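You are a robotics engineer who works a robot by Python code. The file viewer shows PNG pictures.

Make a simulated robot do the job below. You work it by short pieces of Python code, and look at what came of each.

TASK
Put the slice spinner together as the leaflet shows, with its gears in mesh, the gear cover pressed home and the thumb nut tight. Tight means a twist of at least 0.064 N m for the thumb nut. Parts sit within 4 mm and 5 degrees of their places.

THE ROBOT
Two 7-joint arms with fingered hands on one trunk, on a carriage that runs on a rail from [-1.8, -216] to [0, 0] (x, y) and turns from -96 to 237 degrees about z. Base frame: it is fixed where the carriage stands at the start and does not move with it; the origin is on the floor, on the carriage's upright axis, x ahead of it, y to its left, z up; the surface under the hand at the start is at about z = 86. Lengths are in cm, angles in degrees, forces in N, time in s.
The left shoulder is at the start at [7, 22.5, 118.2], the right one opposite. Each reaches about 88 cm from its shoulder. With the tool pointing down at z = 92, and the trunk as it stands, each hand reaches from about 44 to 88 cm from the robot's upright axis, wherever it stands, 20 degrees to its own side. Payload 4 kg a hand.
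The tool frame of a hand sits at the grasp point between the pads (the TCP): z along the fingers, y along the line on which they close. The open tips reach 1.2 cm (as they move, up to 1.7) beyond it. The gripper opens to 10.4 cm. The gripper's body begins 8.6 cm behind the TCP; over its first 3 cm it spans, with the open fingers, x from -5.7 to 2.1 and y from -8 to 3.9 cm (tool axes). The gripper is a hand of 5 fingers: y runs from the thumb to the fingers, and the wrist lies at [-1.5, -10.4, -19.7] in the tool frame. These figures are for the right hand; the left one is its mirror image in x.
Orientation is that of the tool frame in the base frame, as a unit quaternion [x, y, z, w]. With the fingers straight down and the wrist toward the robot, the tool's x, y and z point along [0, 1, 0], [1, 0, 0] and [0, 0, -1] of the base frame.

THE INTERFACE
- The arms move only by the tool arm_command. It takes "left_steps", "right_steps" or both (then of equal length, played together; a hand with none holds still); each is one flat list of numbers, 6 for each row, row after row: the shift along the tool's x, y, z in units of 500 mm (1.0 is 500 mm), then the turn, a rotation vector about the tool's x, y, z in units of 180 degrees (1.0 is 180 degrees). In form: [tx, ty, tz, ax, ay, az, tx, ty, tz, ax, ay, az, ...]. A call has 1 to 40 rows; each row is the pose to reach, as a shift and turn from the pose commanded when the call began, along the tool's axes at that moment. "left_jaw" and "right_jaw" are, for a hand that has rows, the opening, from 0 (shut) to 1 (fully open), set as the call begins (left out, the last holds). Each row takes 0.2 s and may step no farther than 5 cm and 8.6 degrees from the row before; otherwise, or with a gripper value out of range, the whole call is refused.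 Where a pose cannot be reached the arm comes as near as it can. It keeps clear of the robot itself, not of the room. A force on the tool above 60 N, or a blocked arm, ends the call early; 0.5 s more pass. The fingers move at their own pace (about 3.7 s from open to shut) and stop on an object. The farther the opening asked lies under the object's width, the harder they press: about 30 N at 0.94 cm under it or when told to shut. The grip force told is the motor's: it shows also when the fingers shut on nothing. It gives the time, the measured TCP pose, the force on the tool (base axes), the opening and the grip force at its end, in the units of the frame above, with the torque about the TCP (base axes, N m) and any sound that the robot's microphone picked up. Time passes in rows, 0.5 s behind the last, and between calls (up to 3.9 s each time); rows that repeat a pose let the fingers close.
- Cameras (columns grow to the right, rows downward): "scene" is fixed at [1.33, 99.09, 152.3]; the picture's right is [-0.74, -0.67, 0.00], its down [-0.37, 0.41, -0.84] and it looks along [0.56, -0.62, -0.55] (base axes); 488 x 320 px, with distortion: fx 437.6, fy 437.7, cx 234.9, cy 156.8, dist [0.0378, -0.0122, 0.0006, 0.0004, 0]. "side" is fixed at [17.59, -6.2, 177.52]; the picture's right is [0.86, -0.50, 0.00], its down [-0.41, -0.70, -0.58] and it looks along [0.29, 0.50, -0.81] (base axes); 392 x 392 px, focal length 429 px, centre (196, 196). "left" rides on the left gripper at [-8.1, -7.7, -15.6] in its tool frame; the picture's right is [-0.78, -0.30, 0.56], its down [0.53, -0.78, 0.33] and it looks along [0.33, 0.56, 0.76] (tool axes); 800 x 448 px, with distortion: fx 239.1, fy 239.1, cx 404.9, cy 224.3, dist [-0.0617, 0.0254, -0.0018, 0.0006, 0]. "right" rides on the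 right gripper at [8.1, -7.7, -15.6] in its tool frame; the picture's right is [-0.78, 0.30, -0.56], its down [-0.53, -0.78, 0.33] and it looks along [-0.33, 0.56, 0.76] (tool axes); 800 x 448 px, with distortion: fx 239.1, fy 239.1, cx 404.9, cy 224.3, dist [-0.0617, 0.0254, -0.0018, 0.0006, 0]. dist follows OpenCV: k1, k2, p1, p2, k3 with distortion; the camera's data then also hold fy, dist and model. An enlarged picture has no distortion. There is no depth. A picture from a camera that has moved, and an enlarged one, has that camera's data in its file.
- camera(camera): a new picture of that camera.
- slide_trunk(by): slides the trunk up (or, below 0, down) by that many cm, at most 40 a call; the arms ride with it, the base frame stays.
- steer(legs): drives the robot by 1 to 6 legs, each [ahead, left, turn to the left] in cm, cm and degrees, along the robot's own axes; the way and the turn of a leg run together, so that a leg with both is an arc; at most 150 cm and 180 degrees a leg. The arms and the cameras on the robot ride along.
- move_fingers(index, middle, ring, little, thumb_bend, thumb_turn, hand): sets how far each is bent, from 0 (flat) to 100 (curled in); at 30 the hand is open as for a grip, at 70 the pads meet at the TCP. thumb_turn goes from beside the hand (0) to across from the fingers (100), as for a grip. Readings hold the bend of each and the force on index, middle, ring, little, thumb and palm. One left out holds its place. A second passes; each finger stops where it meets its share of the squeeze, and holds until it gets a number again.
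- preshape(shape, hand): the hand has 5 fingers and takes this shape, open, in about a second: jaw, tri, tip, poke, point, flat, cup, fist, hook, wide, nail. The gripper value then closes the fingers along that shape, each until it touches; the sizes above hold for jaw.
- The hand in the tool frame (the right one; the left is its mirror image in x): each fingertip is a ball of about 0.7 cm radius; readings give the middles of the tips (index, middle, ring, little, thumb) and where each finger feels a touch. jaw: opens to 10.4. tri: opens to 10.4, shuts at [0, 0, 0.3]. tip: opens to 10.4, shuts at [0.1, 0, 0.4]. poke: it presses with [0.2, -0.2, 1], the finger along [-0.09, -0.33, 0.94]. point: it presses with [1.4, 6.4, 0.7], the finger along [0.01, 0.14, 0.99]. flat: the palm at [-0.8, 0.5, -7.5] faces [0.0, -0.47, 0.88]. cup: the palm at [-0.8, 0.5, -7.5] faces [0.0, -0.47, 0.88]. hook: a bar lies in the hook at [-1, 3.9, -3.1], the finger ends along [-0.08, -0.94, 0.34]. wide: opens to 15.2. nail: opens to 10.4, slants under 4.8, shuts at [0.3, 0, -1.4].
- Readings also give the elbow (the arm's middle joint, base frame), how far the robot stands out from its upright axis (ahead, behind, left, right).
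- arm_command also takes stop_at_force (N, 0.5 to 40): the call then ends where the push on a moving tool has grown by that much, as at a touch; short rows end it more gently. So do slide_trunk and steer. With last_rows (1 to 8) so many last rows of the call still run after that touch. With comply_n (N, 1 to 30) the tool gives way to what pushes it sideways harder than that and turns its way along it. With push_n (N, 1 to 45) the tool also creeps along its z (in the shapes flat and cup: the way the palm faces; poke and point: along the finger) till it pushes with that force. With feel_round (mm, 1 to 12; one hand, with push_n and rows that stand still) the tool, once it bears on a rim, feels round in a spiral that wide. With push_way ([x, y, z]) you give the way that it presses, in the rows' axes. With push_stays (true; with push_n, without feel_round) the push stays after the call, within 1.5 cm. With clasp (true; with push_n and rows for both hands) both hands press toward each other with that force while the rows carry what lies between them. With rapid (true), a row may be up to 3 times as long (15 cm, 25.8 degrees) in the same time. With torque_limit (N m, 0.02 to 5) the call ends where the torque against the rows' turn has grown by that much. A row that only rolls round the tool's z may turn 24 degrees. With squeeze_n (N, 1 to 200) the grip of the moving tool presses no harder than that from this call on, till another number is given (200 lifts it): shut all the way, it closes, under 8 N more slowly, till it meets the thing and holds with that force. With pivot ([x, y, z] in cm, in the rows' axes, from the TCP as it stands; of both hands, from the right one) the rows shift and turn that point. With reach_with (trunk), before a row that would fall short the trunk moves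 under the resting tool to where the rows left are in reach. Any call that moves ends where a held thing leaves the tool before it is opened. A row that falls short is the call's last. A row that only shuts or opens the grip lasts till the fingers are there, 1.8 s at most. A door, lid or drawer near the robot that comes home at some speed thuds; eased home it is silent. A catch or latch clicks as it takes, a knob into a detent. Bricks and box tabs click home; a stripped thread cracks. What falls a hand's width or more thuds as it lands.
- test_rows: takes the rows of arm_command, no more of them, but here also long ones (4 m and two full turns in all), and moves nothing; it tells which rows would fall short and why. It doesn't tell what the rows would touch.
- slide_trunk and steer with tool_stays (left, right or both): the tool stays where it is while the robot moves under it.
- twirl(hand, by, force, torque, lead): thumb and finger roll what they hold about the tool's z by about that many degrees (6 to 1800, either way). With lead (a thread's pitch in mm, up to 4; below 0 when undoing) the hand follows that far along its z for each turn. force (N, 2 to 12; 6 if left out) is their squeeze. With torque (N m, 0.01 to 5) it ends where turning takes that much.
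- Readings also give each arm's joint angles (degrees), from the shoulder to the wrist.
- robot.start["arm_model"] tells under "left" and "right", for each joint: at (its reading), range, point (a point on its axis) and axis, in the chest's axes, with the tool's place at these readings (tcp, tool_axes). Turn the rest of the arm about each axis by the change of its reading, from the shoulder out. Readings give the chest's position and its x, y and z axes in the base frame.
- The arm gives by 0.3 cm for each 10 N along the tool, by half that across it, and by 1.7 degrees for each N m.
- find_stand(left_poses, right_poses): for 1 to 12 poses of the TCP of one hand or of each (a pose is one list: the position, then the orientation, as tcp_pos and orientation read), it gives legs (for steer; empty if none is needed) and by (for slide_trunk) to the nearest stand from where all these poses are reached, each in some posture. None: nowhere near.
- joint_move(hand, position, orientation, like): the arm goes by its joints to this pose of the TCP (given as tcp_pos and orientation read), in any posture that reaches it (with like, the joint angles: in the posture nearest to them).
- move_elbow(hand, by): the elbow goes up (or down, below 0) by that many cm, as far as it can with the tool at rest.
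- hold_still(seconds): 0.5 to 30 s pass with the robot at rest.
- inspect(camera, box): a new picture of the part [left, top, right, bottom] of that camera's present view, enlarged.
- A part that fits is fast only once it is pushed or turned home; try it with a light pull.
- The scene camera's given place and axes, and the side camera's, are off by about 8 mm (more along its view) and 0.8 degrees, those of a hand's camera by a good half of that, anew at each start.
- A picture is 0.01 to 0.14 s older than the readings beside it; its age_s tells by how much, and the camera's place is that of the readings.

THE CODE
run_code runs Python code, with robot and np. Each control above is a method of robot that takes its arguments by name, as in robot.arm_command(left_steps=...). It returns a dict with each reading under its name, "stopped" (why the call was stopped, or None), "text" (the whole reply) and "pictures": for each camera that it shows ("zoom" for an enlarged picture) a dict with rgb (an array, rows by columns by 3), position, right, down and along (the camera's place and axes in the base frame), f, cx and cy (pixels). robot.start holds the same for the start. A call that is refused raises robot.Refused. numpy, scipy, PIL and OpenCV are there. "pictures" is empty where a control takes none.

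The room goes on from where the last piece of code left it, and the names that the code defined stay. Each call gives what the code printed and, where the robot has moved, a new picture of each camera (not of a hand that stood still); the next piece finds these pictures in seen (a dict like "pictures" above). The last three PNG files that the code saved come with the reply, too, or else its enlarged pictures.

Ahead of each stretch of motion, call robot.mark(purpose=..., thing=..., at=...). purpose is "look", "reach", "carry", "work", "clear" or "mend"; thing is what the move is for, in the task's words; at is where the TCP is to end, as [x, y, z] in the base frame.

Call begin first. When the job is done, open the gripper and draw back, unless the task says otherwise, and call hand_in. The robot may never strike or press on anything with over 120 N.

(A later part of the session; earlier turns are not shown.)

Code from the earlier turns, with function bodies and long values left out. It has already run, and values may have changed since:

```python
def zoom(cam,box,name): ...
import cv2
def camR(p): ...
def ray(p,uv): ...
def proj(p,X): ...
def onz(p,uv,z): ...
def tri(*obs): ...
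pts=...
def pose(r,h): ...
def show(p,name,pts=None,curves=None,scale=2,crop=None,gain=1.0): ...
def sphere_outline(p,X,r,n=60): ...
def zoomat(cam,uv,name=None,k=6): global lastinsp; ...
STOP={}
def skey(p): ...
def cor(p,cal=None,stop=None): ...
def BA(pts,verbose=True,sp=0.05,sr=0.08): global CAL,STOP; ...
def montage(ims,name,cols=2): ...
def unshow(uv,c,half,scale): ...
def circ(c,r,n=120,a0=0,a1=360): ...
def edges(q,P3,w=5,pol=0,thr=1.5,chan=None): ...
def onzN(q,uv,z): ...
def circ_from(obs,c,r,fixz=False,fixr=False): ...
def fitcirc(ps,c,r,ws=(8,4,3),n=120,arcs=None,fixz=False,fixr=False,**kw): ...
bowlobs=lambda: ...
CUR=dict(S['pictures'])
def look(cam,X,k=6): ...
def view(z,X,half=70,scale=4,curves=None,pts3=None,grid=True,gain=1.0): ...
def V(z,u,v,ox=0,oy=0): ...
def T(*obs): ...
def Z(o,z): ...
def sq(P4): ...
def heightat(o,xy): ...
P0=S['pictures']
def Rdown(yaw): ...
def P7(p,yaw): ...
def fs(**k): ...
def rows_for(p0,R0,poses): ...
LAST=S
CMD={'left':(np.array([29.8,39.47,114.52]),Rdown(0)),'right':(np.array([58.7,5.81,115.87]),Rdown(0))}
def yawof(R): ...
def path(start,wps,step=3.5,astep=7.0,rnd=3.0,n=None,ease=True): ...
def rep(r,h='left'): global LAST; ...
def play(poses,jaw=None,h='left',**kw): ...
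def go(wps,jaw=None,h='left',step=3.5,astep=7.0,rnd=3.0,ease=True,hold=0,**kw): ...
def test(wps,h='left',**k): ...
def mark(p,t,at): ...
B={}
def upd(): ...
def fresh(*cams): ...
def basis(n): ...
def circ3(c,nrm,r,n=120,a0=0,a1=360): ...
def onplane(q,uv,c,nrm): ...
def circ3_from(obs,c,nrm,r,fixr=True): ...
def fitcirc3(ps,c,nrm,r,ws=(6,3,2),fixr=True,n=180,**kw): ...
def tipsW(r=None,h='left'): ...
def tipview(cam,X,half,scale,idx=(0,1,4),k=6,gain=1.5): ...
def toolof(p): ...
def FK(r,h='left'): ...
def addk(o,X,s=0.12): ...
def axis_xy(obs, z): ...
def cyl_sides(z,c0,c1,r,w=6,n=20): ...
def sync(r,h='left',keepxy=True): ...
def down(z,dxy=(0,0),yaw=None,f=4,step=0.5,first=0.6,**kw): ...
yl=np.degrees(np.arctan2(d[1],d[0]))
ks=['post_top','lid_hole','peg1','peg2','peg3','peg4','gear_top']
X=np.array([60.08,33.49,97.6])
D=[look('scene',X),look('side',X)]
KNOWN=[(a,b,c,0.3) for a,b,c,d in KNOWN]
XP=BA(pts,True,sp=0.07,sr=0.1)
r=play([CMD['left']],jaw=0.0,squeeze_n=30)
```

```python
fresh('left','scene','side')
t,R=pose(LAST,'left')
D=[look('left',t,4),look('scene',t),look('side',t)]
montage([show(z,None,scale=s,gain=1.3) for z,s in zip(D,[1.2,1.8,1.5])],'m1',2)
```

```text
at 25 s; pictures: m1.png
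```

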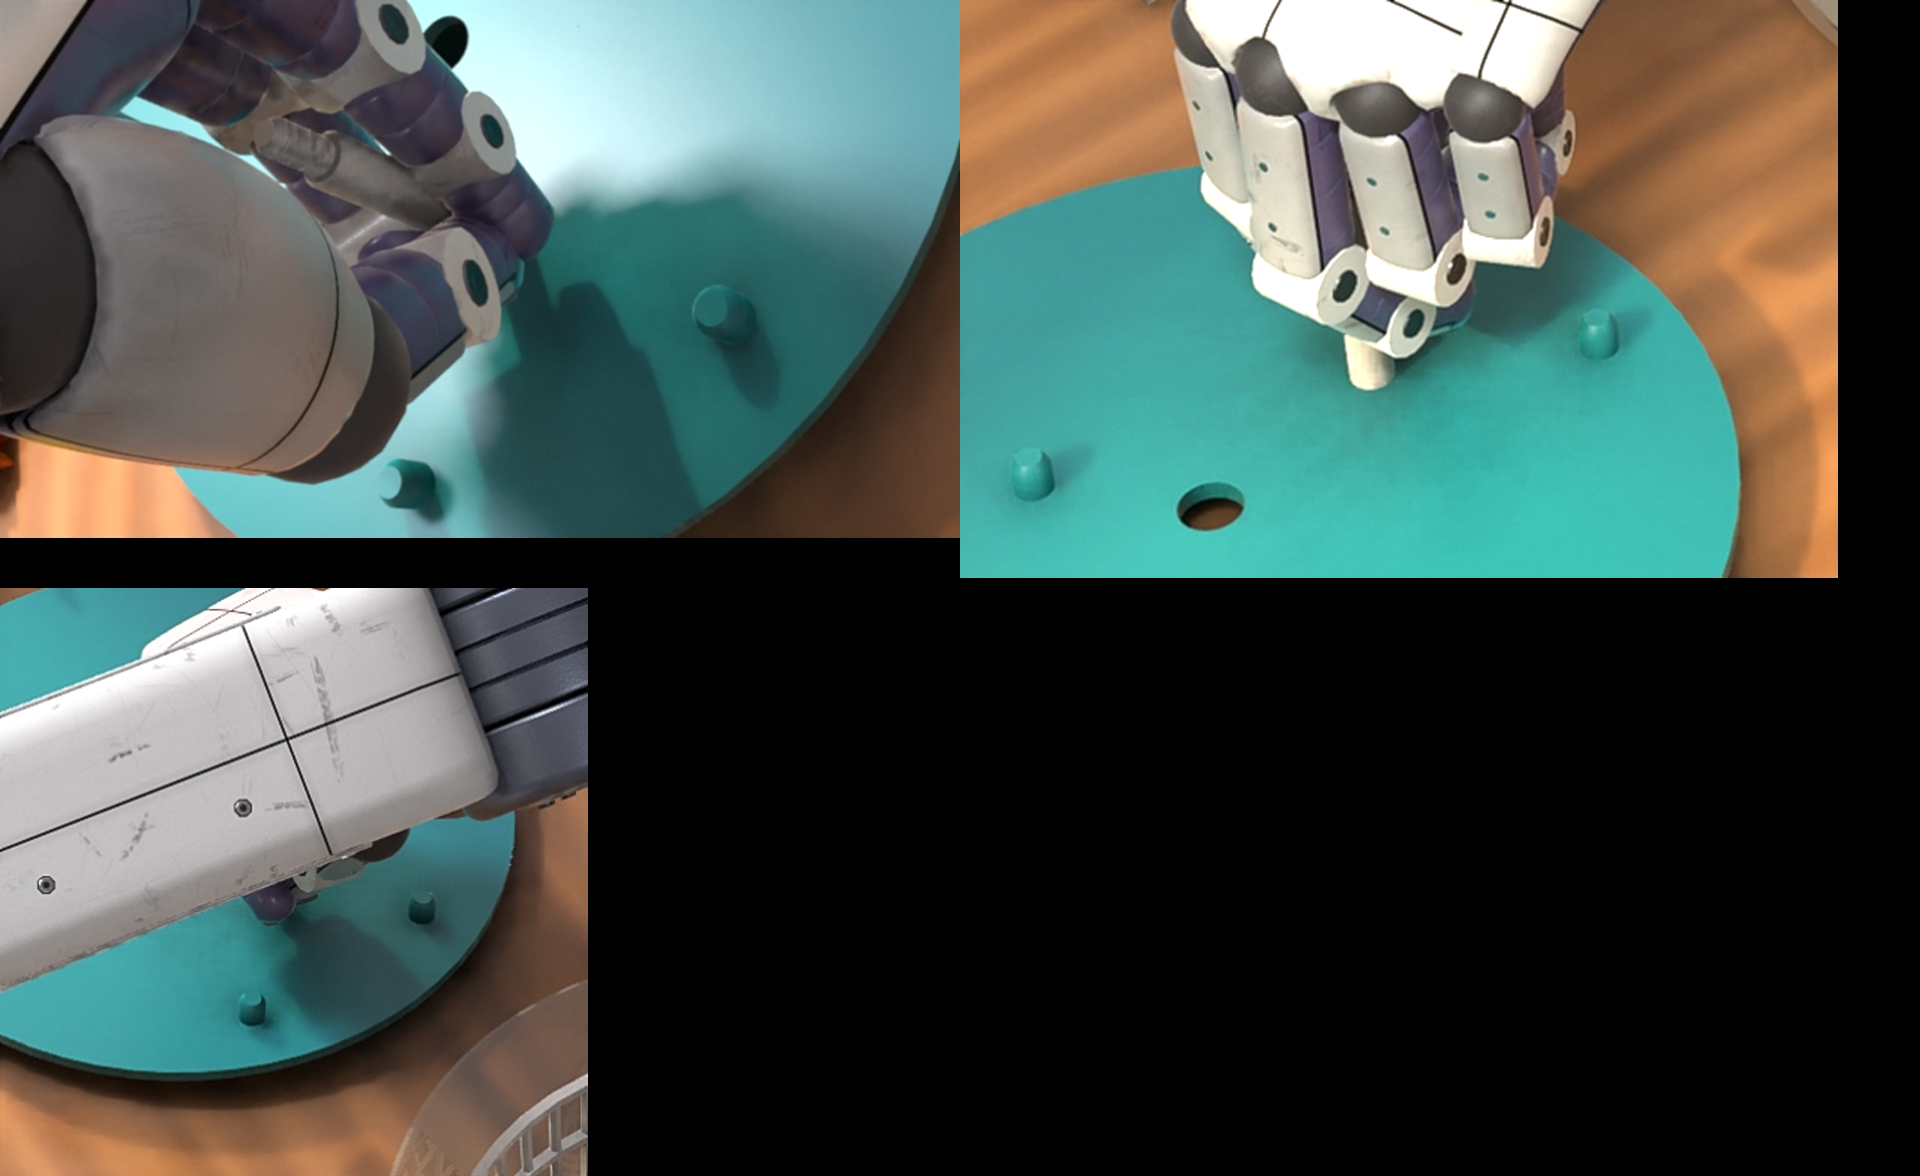

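```python
mark('mend','lid',[59.8,56.8,90.5])
r=play([CMD['left']],jaw=0.35)
print(r['left_fingertips'])
fresh('left','scene','side')
t,R=pose(LAST,'left')
D=[look('left',t,4),look('scene',t)]
montage([show(z,None,scale=s,gain=1.0) for z,s in zip(D,[1,1.5])],'m1',2)
```

```text
t 26.4 stopped: None | tcp [59.93 55.66 89.14] yaw 97.2 z-axis [-0.1 -0.1] | F [0.0, 0.1, -1.3] M [-0.04, 0.0, 0.02] | gap 4.44 grip 0.1 [4.7, 4.8, 0.1, 0.0, 0.0, 0.0]
    ['left_mean force: [-0.16, 0.07, -1.36]', 'left_touch: [[-0.44, 3.78, -1.07], [0.52, 3.64, -0.29], -, -, -]', 'right_mean force: [0.3, 0.19, -0.25]', "left joints allow a turn about the tool's z of: [150.0, -40.0]"]
[[-0.9, 3.14, 0.29], [1.04, 2.88, 0.3], [2.5, -0.7, -5.66], [3.58, -0.81, -6.21], [0.04, -2.74, 0.27]]
at 27 s; pictures: scene, left, side, m1.png
```

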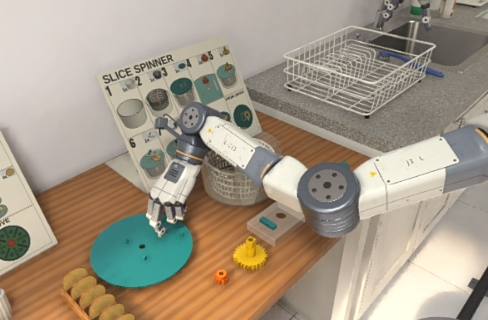

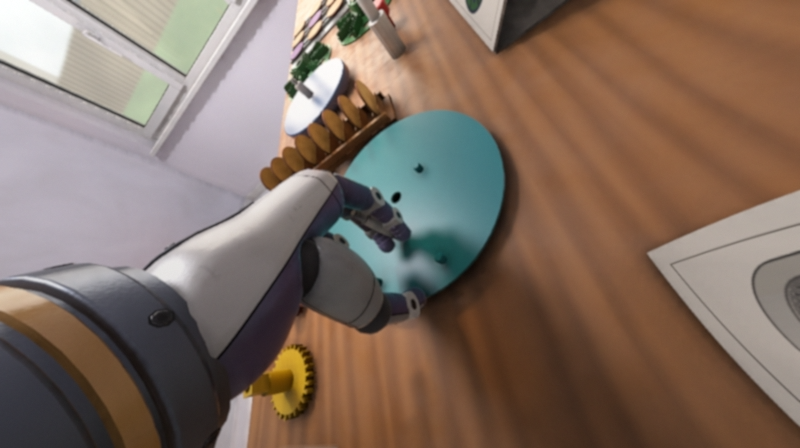

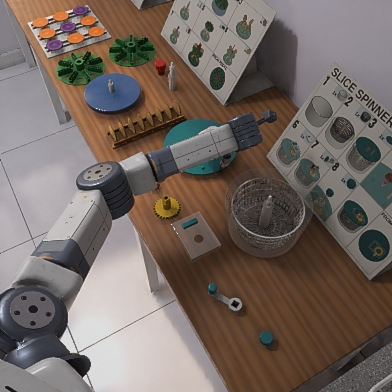

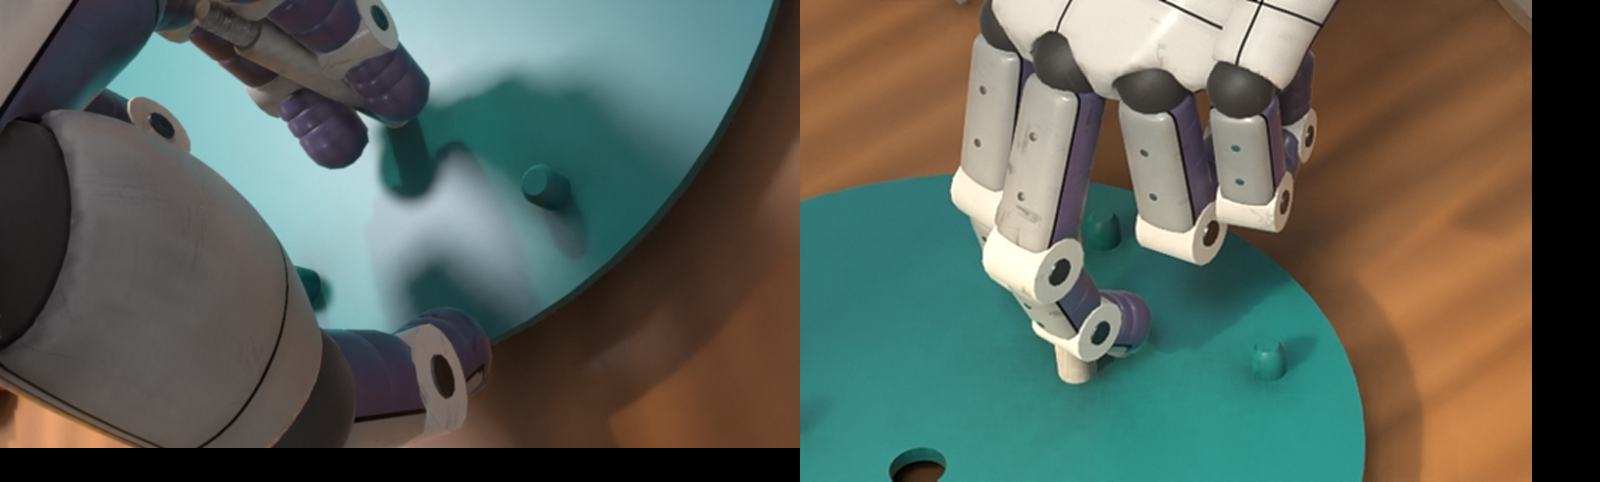

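```python
def lidfit(c,n=(0,0,1),name='m1',ks=(1.9,4,4.5),ws=(14,8,4,2),cams=('left','scene','side')):
    zs=[look(cam,c,k) for cam,k in zip(cams,ks)]
    c,n,r_,e=fitcirc3(zs,np.array(c,float),np.array(n,float),10.3,ws=ws,chan=np.array([-1,0.5,0.5]),thr=5)
    print('lid',c,'tilt',n[:2]*57.3,'res',round(e,3))
    montage([show(cor(p),None,pts=proj(cor(p),c),curves=[proj(cor(p),circ3(c,n,10.3,300))],scale=1.2) for p in zs],name)
    return c,n,zs
c,n,zs=lidfit([58.9,63.6,87.8])
print('rack',[onz(cor(P0['side']),uv,86.3) for uv in [(113,149),(186,120)]])
print(np.abs(CUR['side']['rgb'][100:150,105:165].astype(float)-P0['side']['rgb'][100:150,105:165]).mean(),cv2.phaseCorrelate(CUR['side']['rgb'][100:125,130:190].mean(2),P0['side']['rgb'][100:125,130:190].mean(2)))
```

```text
lid [59.9  63.31 87.44] tilt [0.04 0.1 ] res 0.024
rack [array([38.41, 75.61, 86.3 ]), array([61.8 , 75.15, 86.3 ])]
11.027555555555555 ((0.008963957492799324, 0.5348563827493393), 0.9554812928488888)
at 27 s; pictures: m1.png
```

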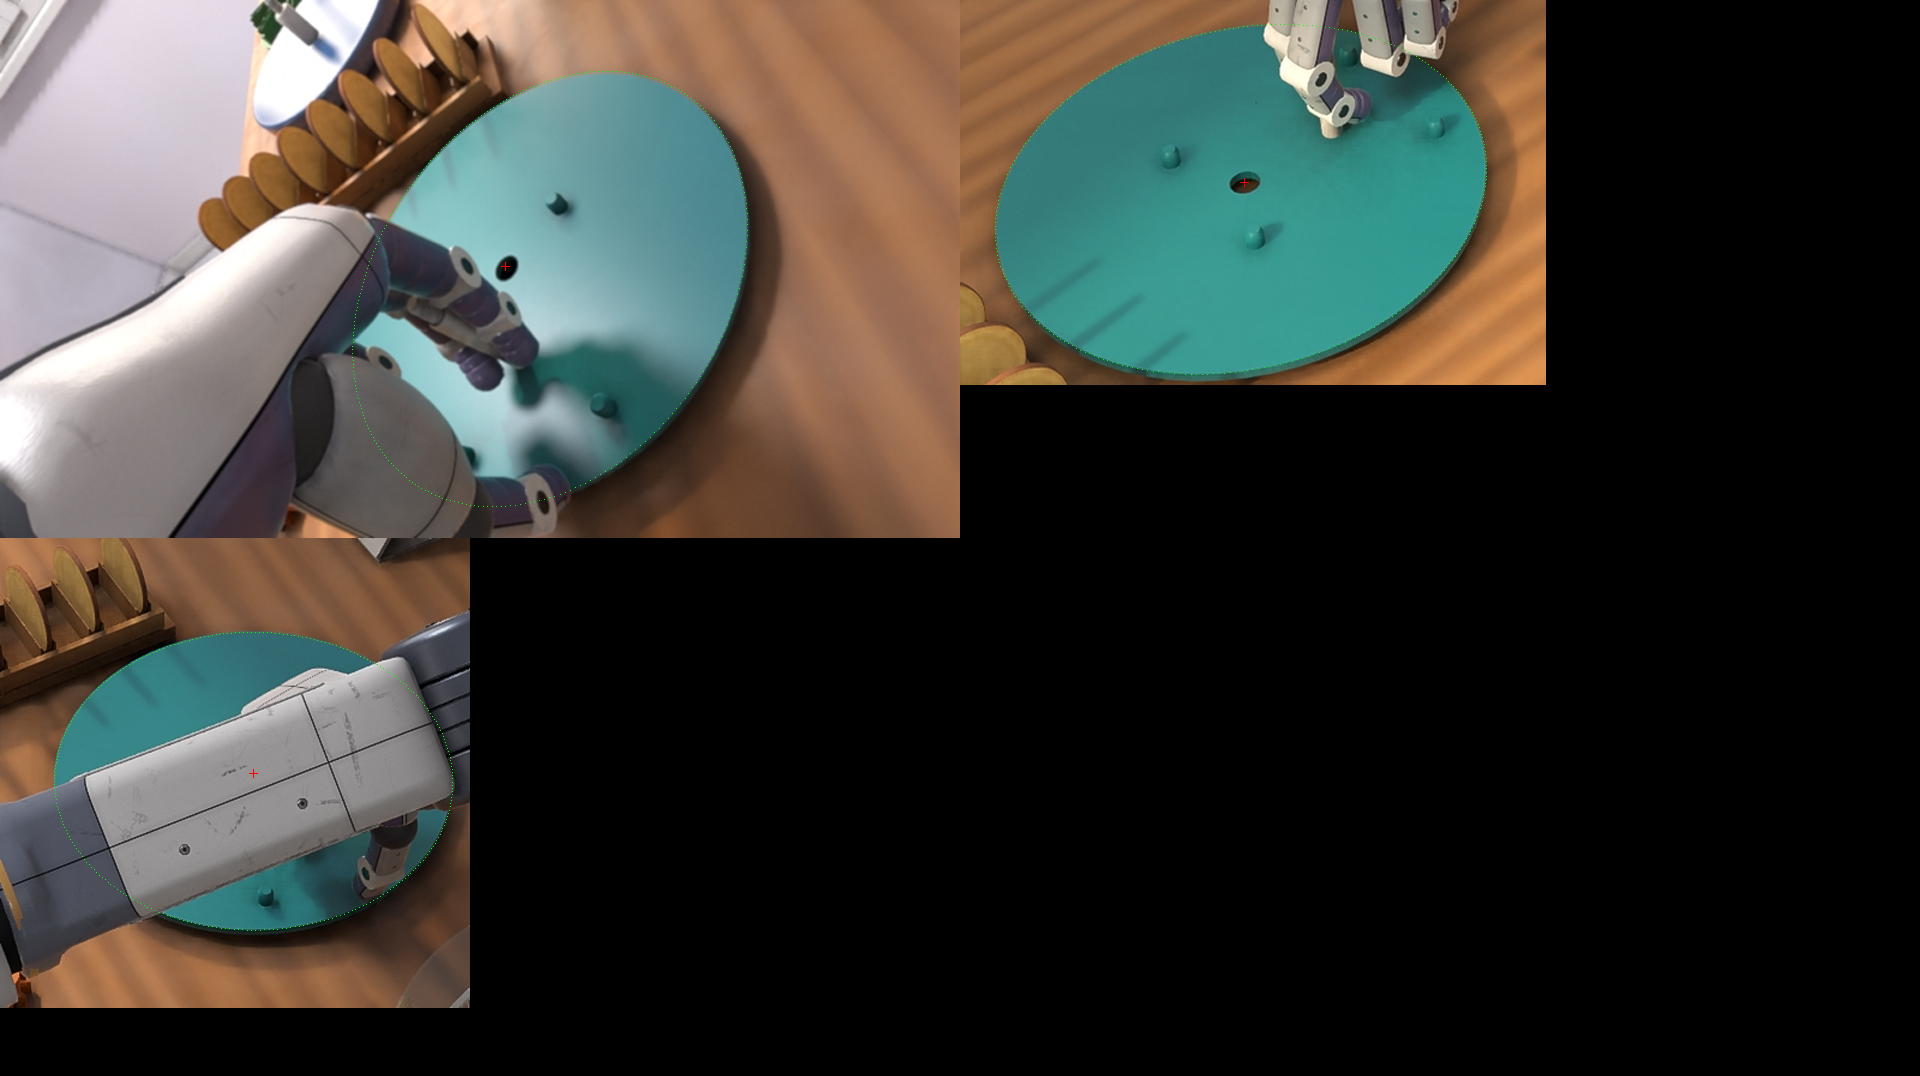

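```python
p,R=CMD['left']
tgt=p+[0,-3.8,-0.12]
mark('mend','lid',tgt)
r=go([(tgt,yl)],step=1.2)
r=rep(robot.move_fingers(middle=28,hand='left'))
print(r['left_fingertips'],r['left_bend'])
```

```text
t 28.7 stopped: None | tcp [59.9  51.78 89.07] yaw 97.3 z-axis [-0.2 -0. ] | F [-1.2, -0.5, -1.0] M [-0.04, 0.08, 0.06] | gap 3.73 grip 0.1 [8.5, 8.6, 0.0, 0.0, 0.0, 0.0]
    ['left_touch: [[-0.48, 3.25, -1.19], [0.42, 3.27, -0.15], -, -, -]', "left joints allow a turn about the tool's z of: [170.0, -50.0]"]
t 30.0 stopped: None | tcp [59.91 51.79 89.11] yaw 97.2 z-axis [-0.1 -0. ] | F [-0.3, -0.4, 0.0] M [0.03, -0.01, 0.02] | gap 3.63 grip 0.3 [0.4, 0.0, 0.0, 0.0, 0.0, 0.0]
    ['left_mean force: [-0.08, -0.28, -0.24]', 'right_mean force: [0.19, 0.17, -0.12]']
[[-0.63, 2.4, 0.36], [0.74, 6.27, 0.44], [2.5, -0.7, -5.66], [3.58, -0.81, -6.21], [0.02, -2.79, 0.27]] [57.0, 27.0, 95.0, 96.0, 52.0, 100.0]
at 30 s; pictures: scene, left, side
```

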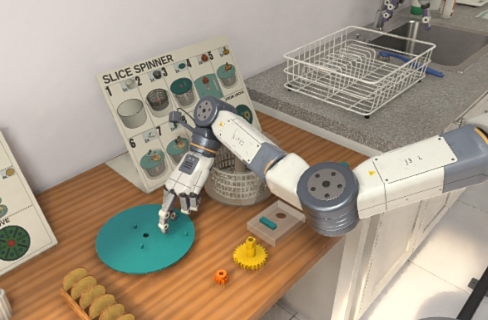

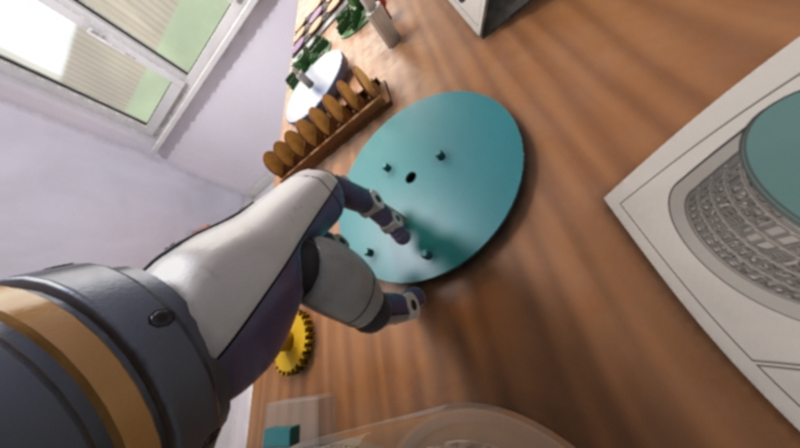

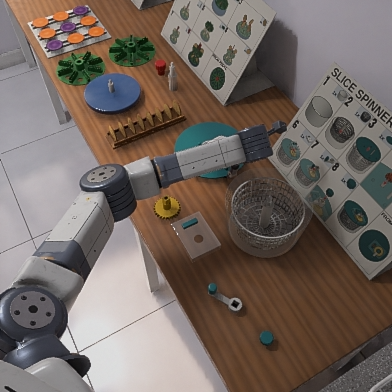

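```python
p,R=CMD['left']
mark('mend','lid',[59.6,55.8,96.3])
r=go([(p+[0.2,0,1.0],yl),(p+[0.2,0,6.8],yl),([59.6,55.6,96.3],88)],step=1.6,rnd=0.8)
r=rep(robot.preshape(shape='tip',hand='left'));print(r['left_fingertips'],r['left_bend'])
fresh('left','scene','side')
c,n,zs=lidfit([59.9,60.3,87.43])
```

```text
t 32.2 stopped: None | tcp [59.58 55.73 96.17] yaw 87.8 z-axis [0. 0.] | F [-0.7, -0.9, 0.4] M [0.0, 0.0, -0.01] | gap 3.64 grip 0.0 [0.1, 0.0, 0.0, 0.1, 0.1, 0.0]
    ["left joints allow a turn about the tool's z of: [150.0, -60.0]"]
t 33.1 stopped: None | tcp [59.58 55.7  96.17] yaw 87.8 z-axis [0. 0.] | F [0.8, 0.4, -0.1] M [-0.01, -0.01, 0.03] | gap 9.82 grip 0.0 [0.1, 0.0, 0.0, 0.1, 0.0, 0.0]
[[-0.02, 5.86, 0.35], [0.84, -0.43, -4.19], [2.5, -0.7, -5.66], [3.58, -0.81, -6.21], [-0.02, -5.84, 0.12]] [31.0, 90.0, 95.0, 96.0, 33.0, 98.0]
lid [61.82 60.96 87.44] tilt [-0.2   0.38] res 0.032
at 33 s; pictures: scene, left, side, m1.png
```

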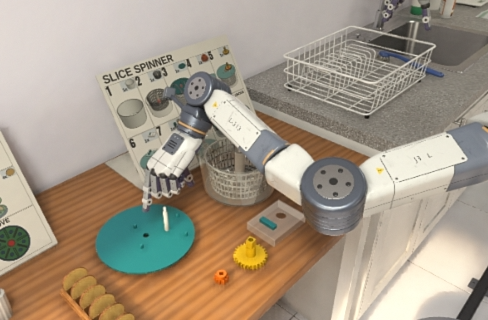

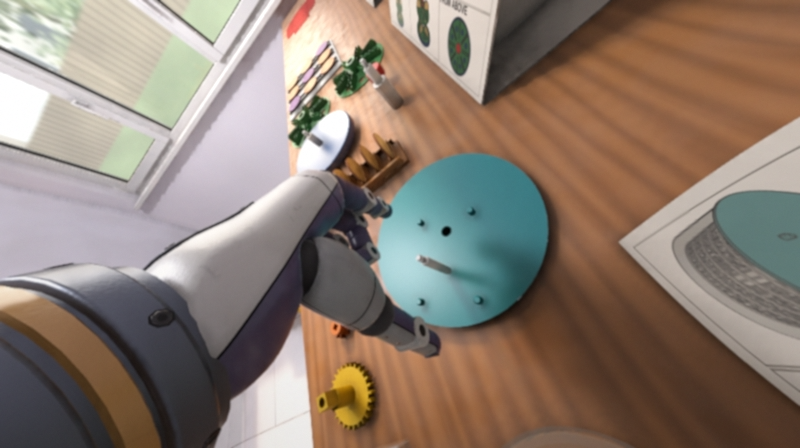

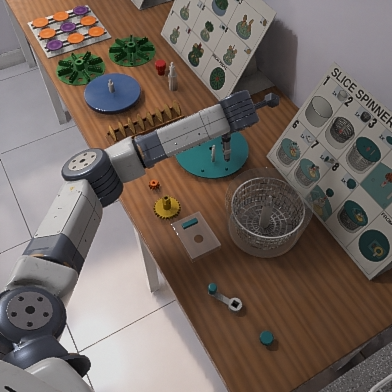

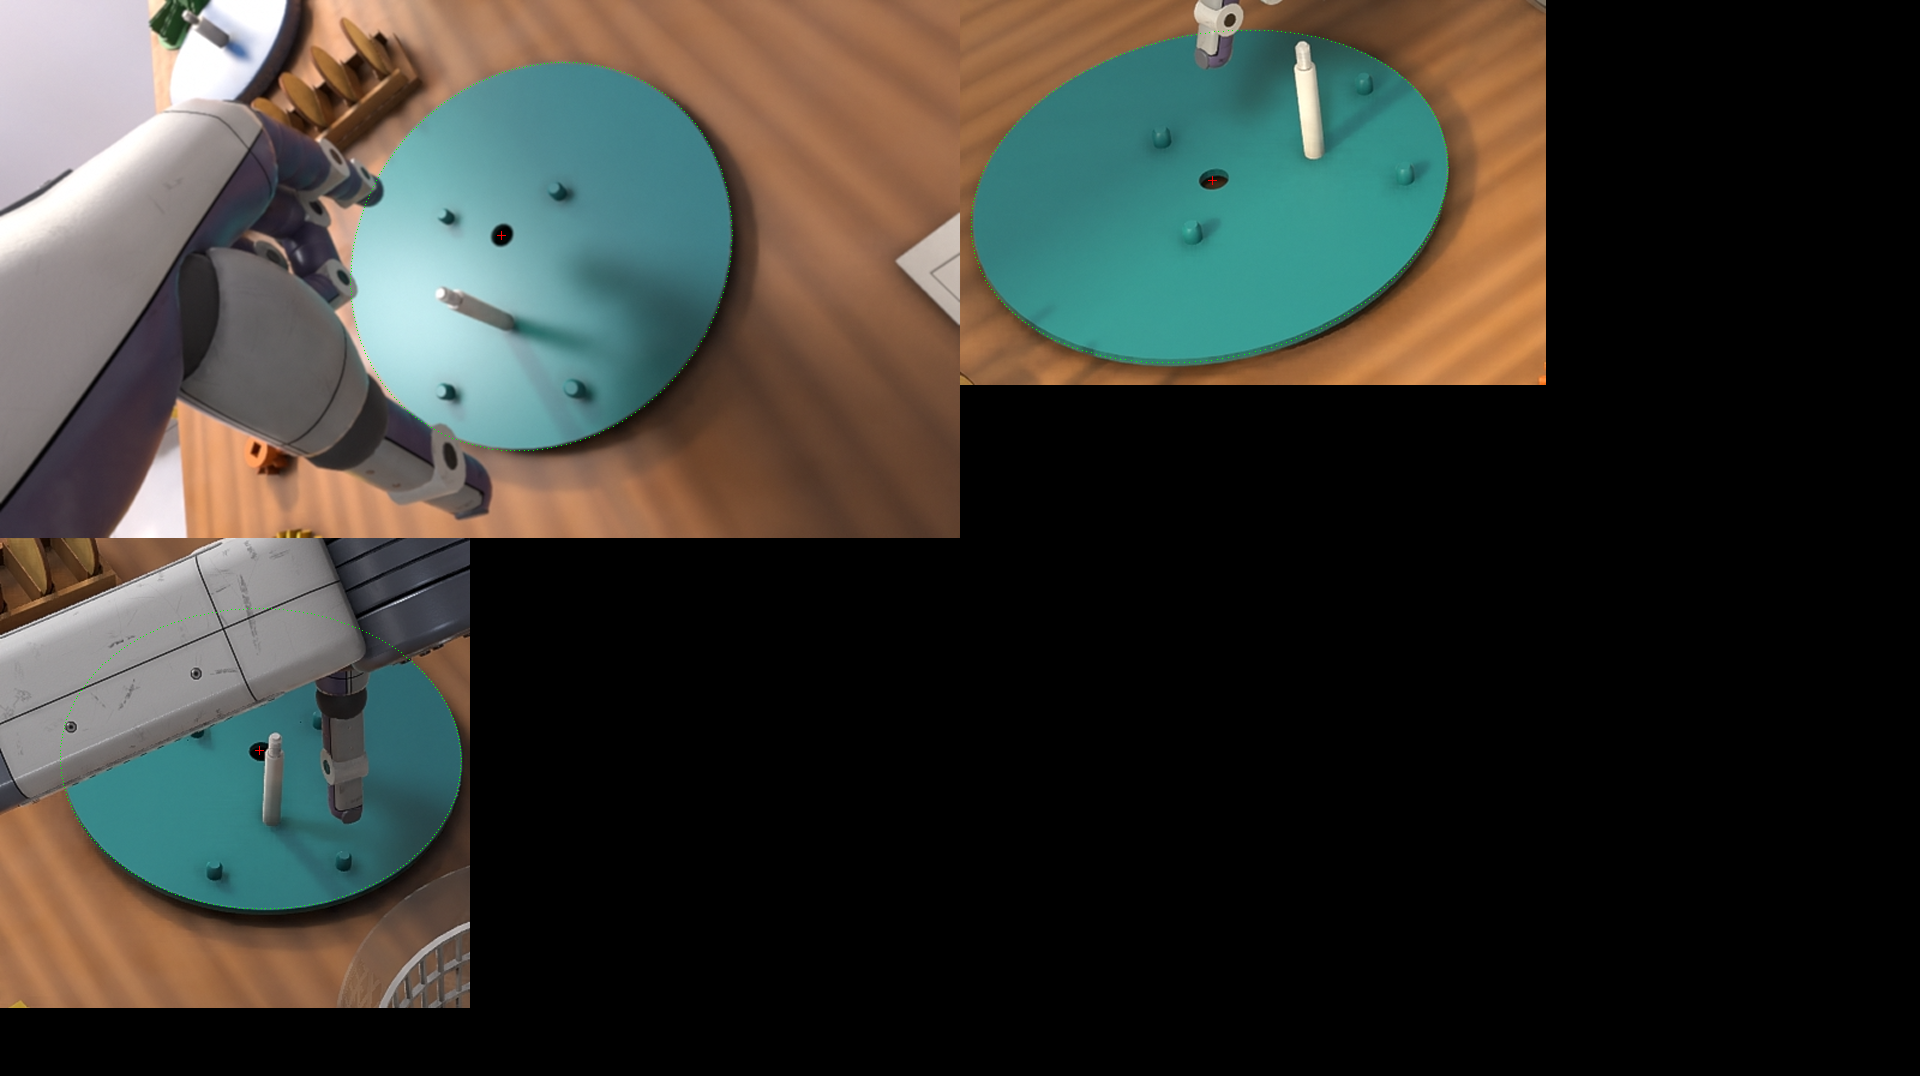

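```python
pt,e=T((zs[0],(440/1.2,293/1.2)),(zs[1],(342/1.2,45/1.2)),(zs[2],(275.5/1.2,199/1.2)));print(pt,e)
zp_=look('left',pt);cc,rr,e,_=fitcirc([zp_],[pt[0],pt[1],93.66],0.2,ws=(7,4,2),n=40,fixz=True);print(cc,rr,e)
view(zp_,pt,50,4,curves=[circ(cc,rr)]).save('m1.png')
yl=np.degrees(np.arctan2(c[1]-pt[1],c[0]-pt[0]));print(yl)
off=CMD['left'][0]-toolof(zp_)[0];print('off',off)
assert np.linalg.norm(cc[:2]-pt[:2])<0.15
mark('reach','lid',[pt[0],pt[1],91.6])
g=np.r_[(cc[:2]+pt[:2])/2+[0.08,0.06],91.85]
r=go([([g[0],g[1],95.8],yl),(g,yl)],step=0.9,astep=7,rnd=0.6,jaw=0.22)
r=play([CMD['left']],jaw=0.22) if r['left_finger_gap']>3 else r
print(r['left_fingertips'])
fresh('left','scene','side');print(toolof(CUR['left'])[0])
X=np.array([pt[0],pt[1],91.3]);o=[tipview('left',X,200,1.5),tipview('side',X,75,4),tipview('scene',X,75,4)]
montage([a[1] for a in o],'m2',3)
```

```text
[59.92 56.77 93.64] [0.08, 0.02, 0.06]
[59.91 56.86 93.66] 0.20116646725401788 0.0018164047361574204
65.5637782744189
off [ 0.07 -0.01  0.18]
t 35.6 stopped: None | tcp [59.92 56.9  91.99] yaw 65.7 z-axis [0.2 0.2] | F [-0.8, -0.2, 0.9] M [0.01, 0.0, -0.01] | gap 2.25 grip 0.0 [0.0, 0.1, 0.1, 0.0, 0.1, 0.1]
    ["left joints allow a turn about the tool's z of: [120.0, -70.0]"]
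[[0.03, 1.83, 0.35], [0.89, -0.46, -4.72], [2.49, -0.69, -5.45], [3.66, -0.83, -6.34], [0.02, -1.97, 0.26]]
[59.86 56.65 91.79]
at 36 s; pictures: scene, left, side, m1.png, m2.png
```

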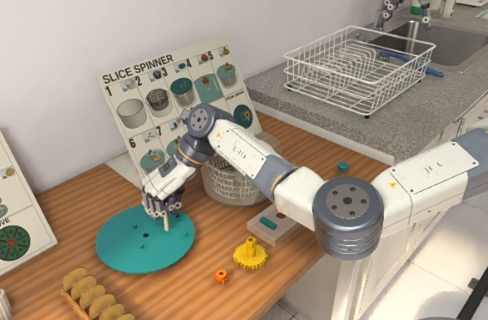

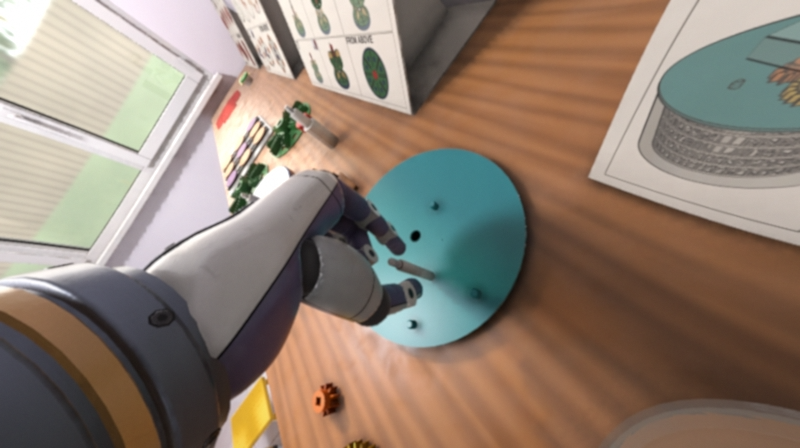

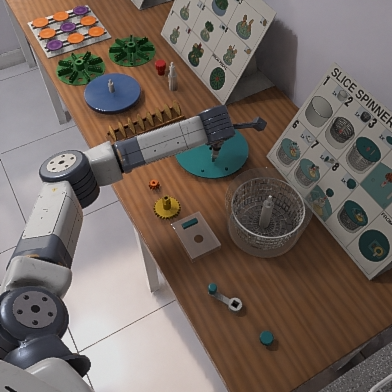

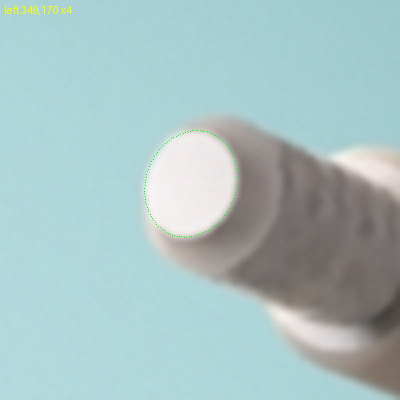

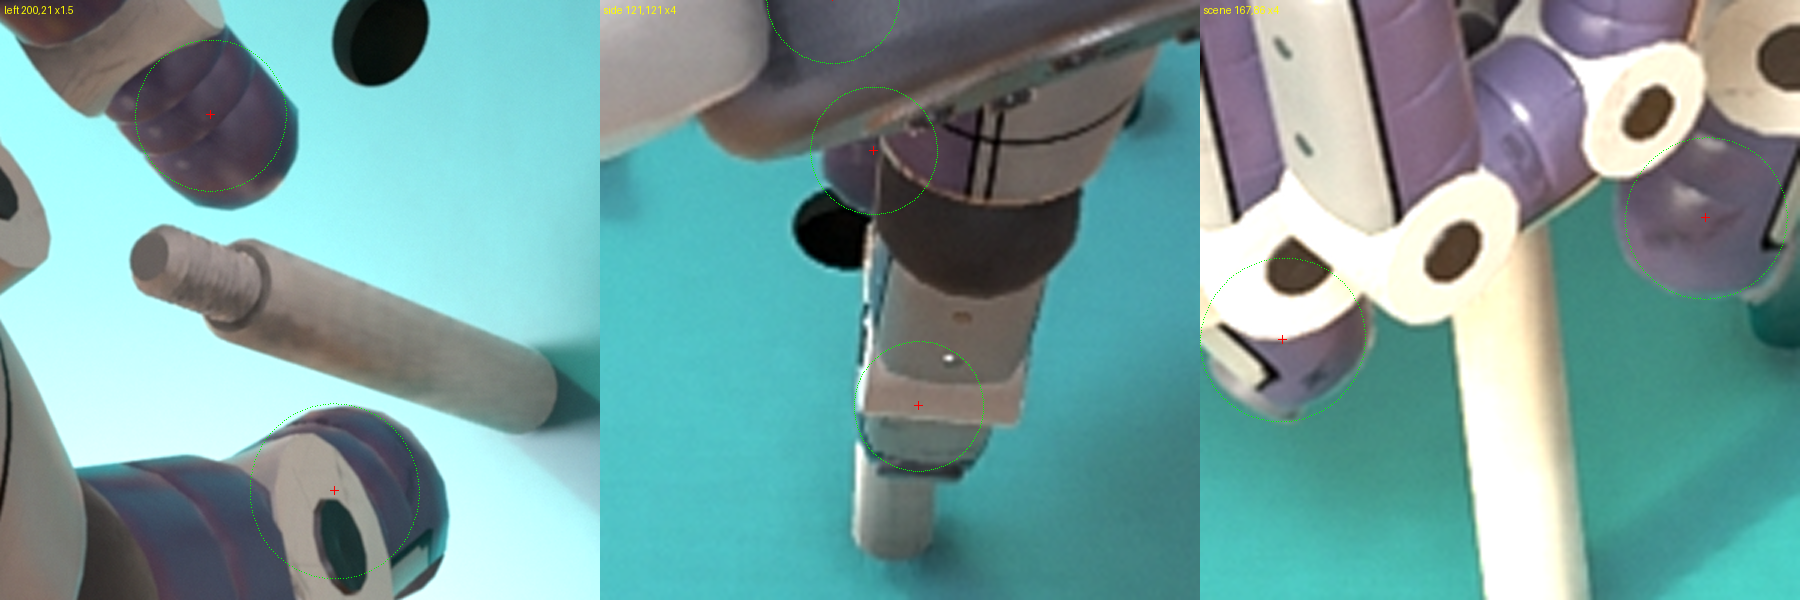

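```python
zL=o[0][0];t,R=toolof(zL)
X=Z(V(zL,149,256),93.66);print('post in tool (hand cam)',R.T@(X-t))
t2,R2=pose(LAST,'left');print('post in tool (reading)',R2.T@(pt-t2),'FK',R2.T@(pt-FK(LAST)[0]))
th,e=T(V(o[1][0],926,408,600),V(o[2][0],1697,214,1200));print('thumb',th,e,R2.T@(th-pt))
ix,e=T(V(o[1][0],884,150,600),V(o[2][0],1285,334,1200));print('index',ix,e,R2.T@(ix-pt))
print(axis_xy([(V(o[1][0],893,500,600),V(o[1][0],893,540,600)),(V(o[2][0],1506,330,1200),V(o[2][0],1537,595,1200))],89))
```

```text
post in tool (hand cam) [-0.05 -0.02 -1.87]
post in tool (reading) [-0.05 -0.11 -1.65] FK [-0.02 -0.03 -1.77]
thumb [59.2  55.1  91.68] [0.03, 0.03] [-0.03 -1.83  1.96]
index [60.72 58.51 91.65] [0.03, 0.03] [-0.01  1.91  2.  ]
[59.88 56.79]
at 36 s; pictures: none, as the robot has not moved
```

```python
r=play([CMD['left']],jaw=0.0,squeeze_n=22)
print(r['left_fingertips'])
fresh('left')
o=[tipview('left',X,(300,200),1.5),tipview('scene',X-[0,0,2],75,4)]
montage([a[1] for a in o],'m2',2)
```

```text
t 37.3 stopped: None | tcp [59.87 56.89 91.95] yaw 65.8 z-axis [0.2 0.2] | F [-0.2, -0.1, -0.2] M [0.0, -0.01, 0.0] | gap 0.55 grip 22.4 [19.6, 0.1, 0.0, 0.0, 20.0, 0.0]
    ['left_mean force: [0.02, -0.24, 0.05]', 'left_touch: [[-0.06, 0.57, 0.3], -, -, -, [0.0, -0.38, 0.22]]', 'right_mean force: [0.08, -0.02, 0.21]', "left joints allow a turn about the tool's z of: [120.0, -70.0]"]
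[[-0.19, 0.82, 0.28], [0.87, -0.38, -5.31], [2.44, -0.69, -6.09], [3.7, -0.68, -6.67], [0.1, -0.96, 0.18]]
at 37 s; pictures: scene, left, side, m2.png
```

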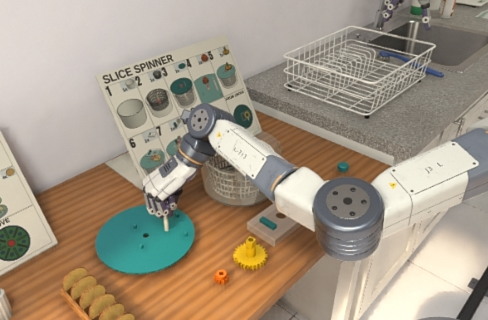

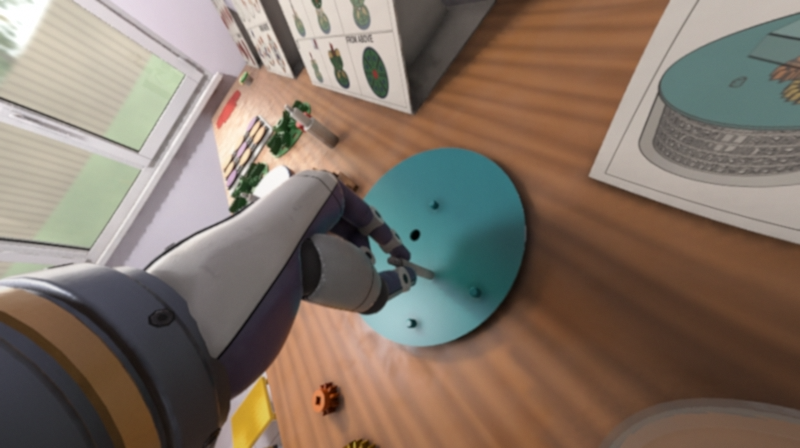

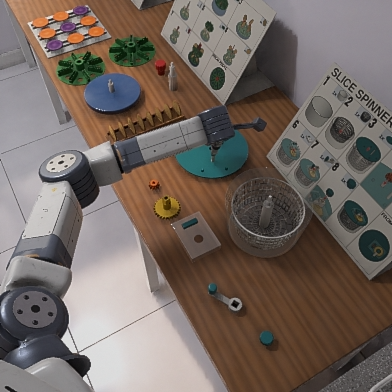

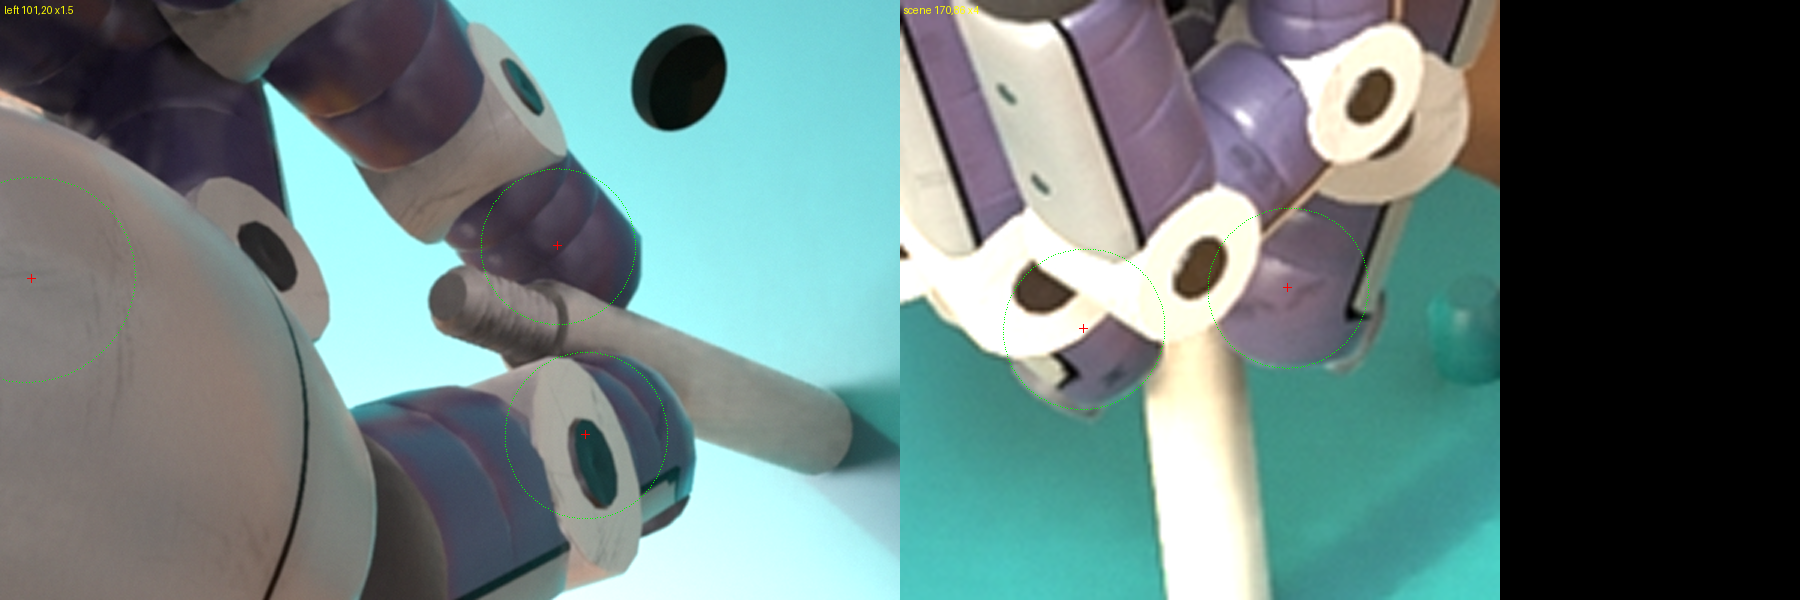

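```python
mark('carry','lid',[59.2,28.9,101.9])
p,R=CMD['left']
r=go([(p+[0,0,3.0],yl)],step=1.0)
print(r['left_fingertips'])
fresh('left')
c,n,zs=lidfit([61.75,60.9,90.0],(0.04,0.08,1),ws=(25,14,8,4,2))
```

```text
t 38.8 stopped: None | tcp [59.9  56.96 94.85] yaw 65.8 z-axis [0.2 0.1] | F [-0.2, -0.3, -1.1] M [-0.07, 0.0, -0.01] | gap 0.52 grip 22.1 [21.2, 0.1, 0.0, 0.1, 20.9, 0.0]
    ['left_touch: [[-0.07, 0.57, 0.24], -, -, -, [-0.07, -0.37, 0.29]]', "left joints allow a turn about the tool's z of: [120.0, -70.0]"]
[[-0.26, 0.86, 0.37], [0.85, -0.2, -5.85], [2.49, -0.51, -6.52], [3.75, -0.54, -7.05], [-0.09, -0.8, 0.17]]
lid [61.45 60.41 89.62] tilt [2.96 8.24] res 0.028
at 39 s; pictures: scene, left, side, m1.png
```

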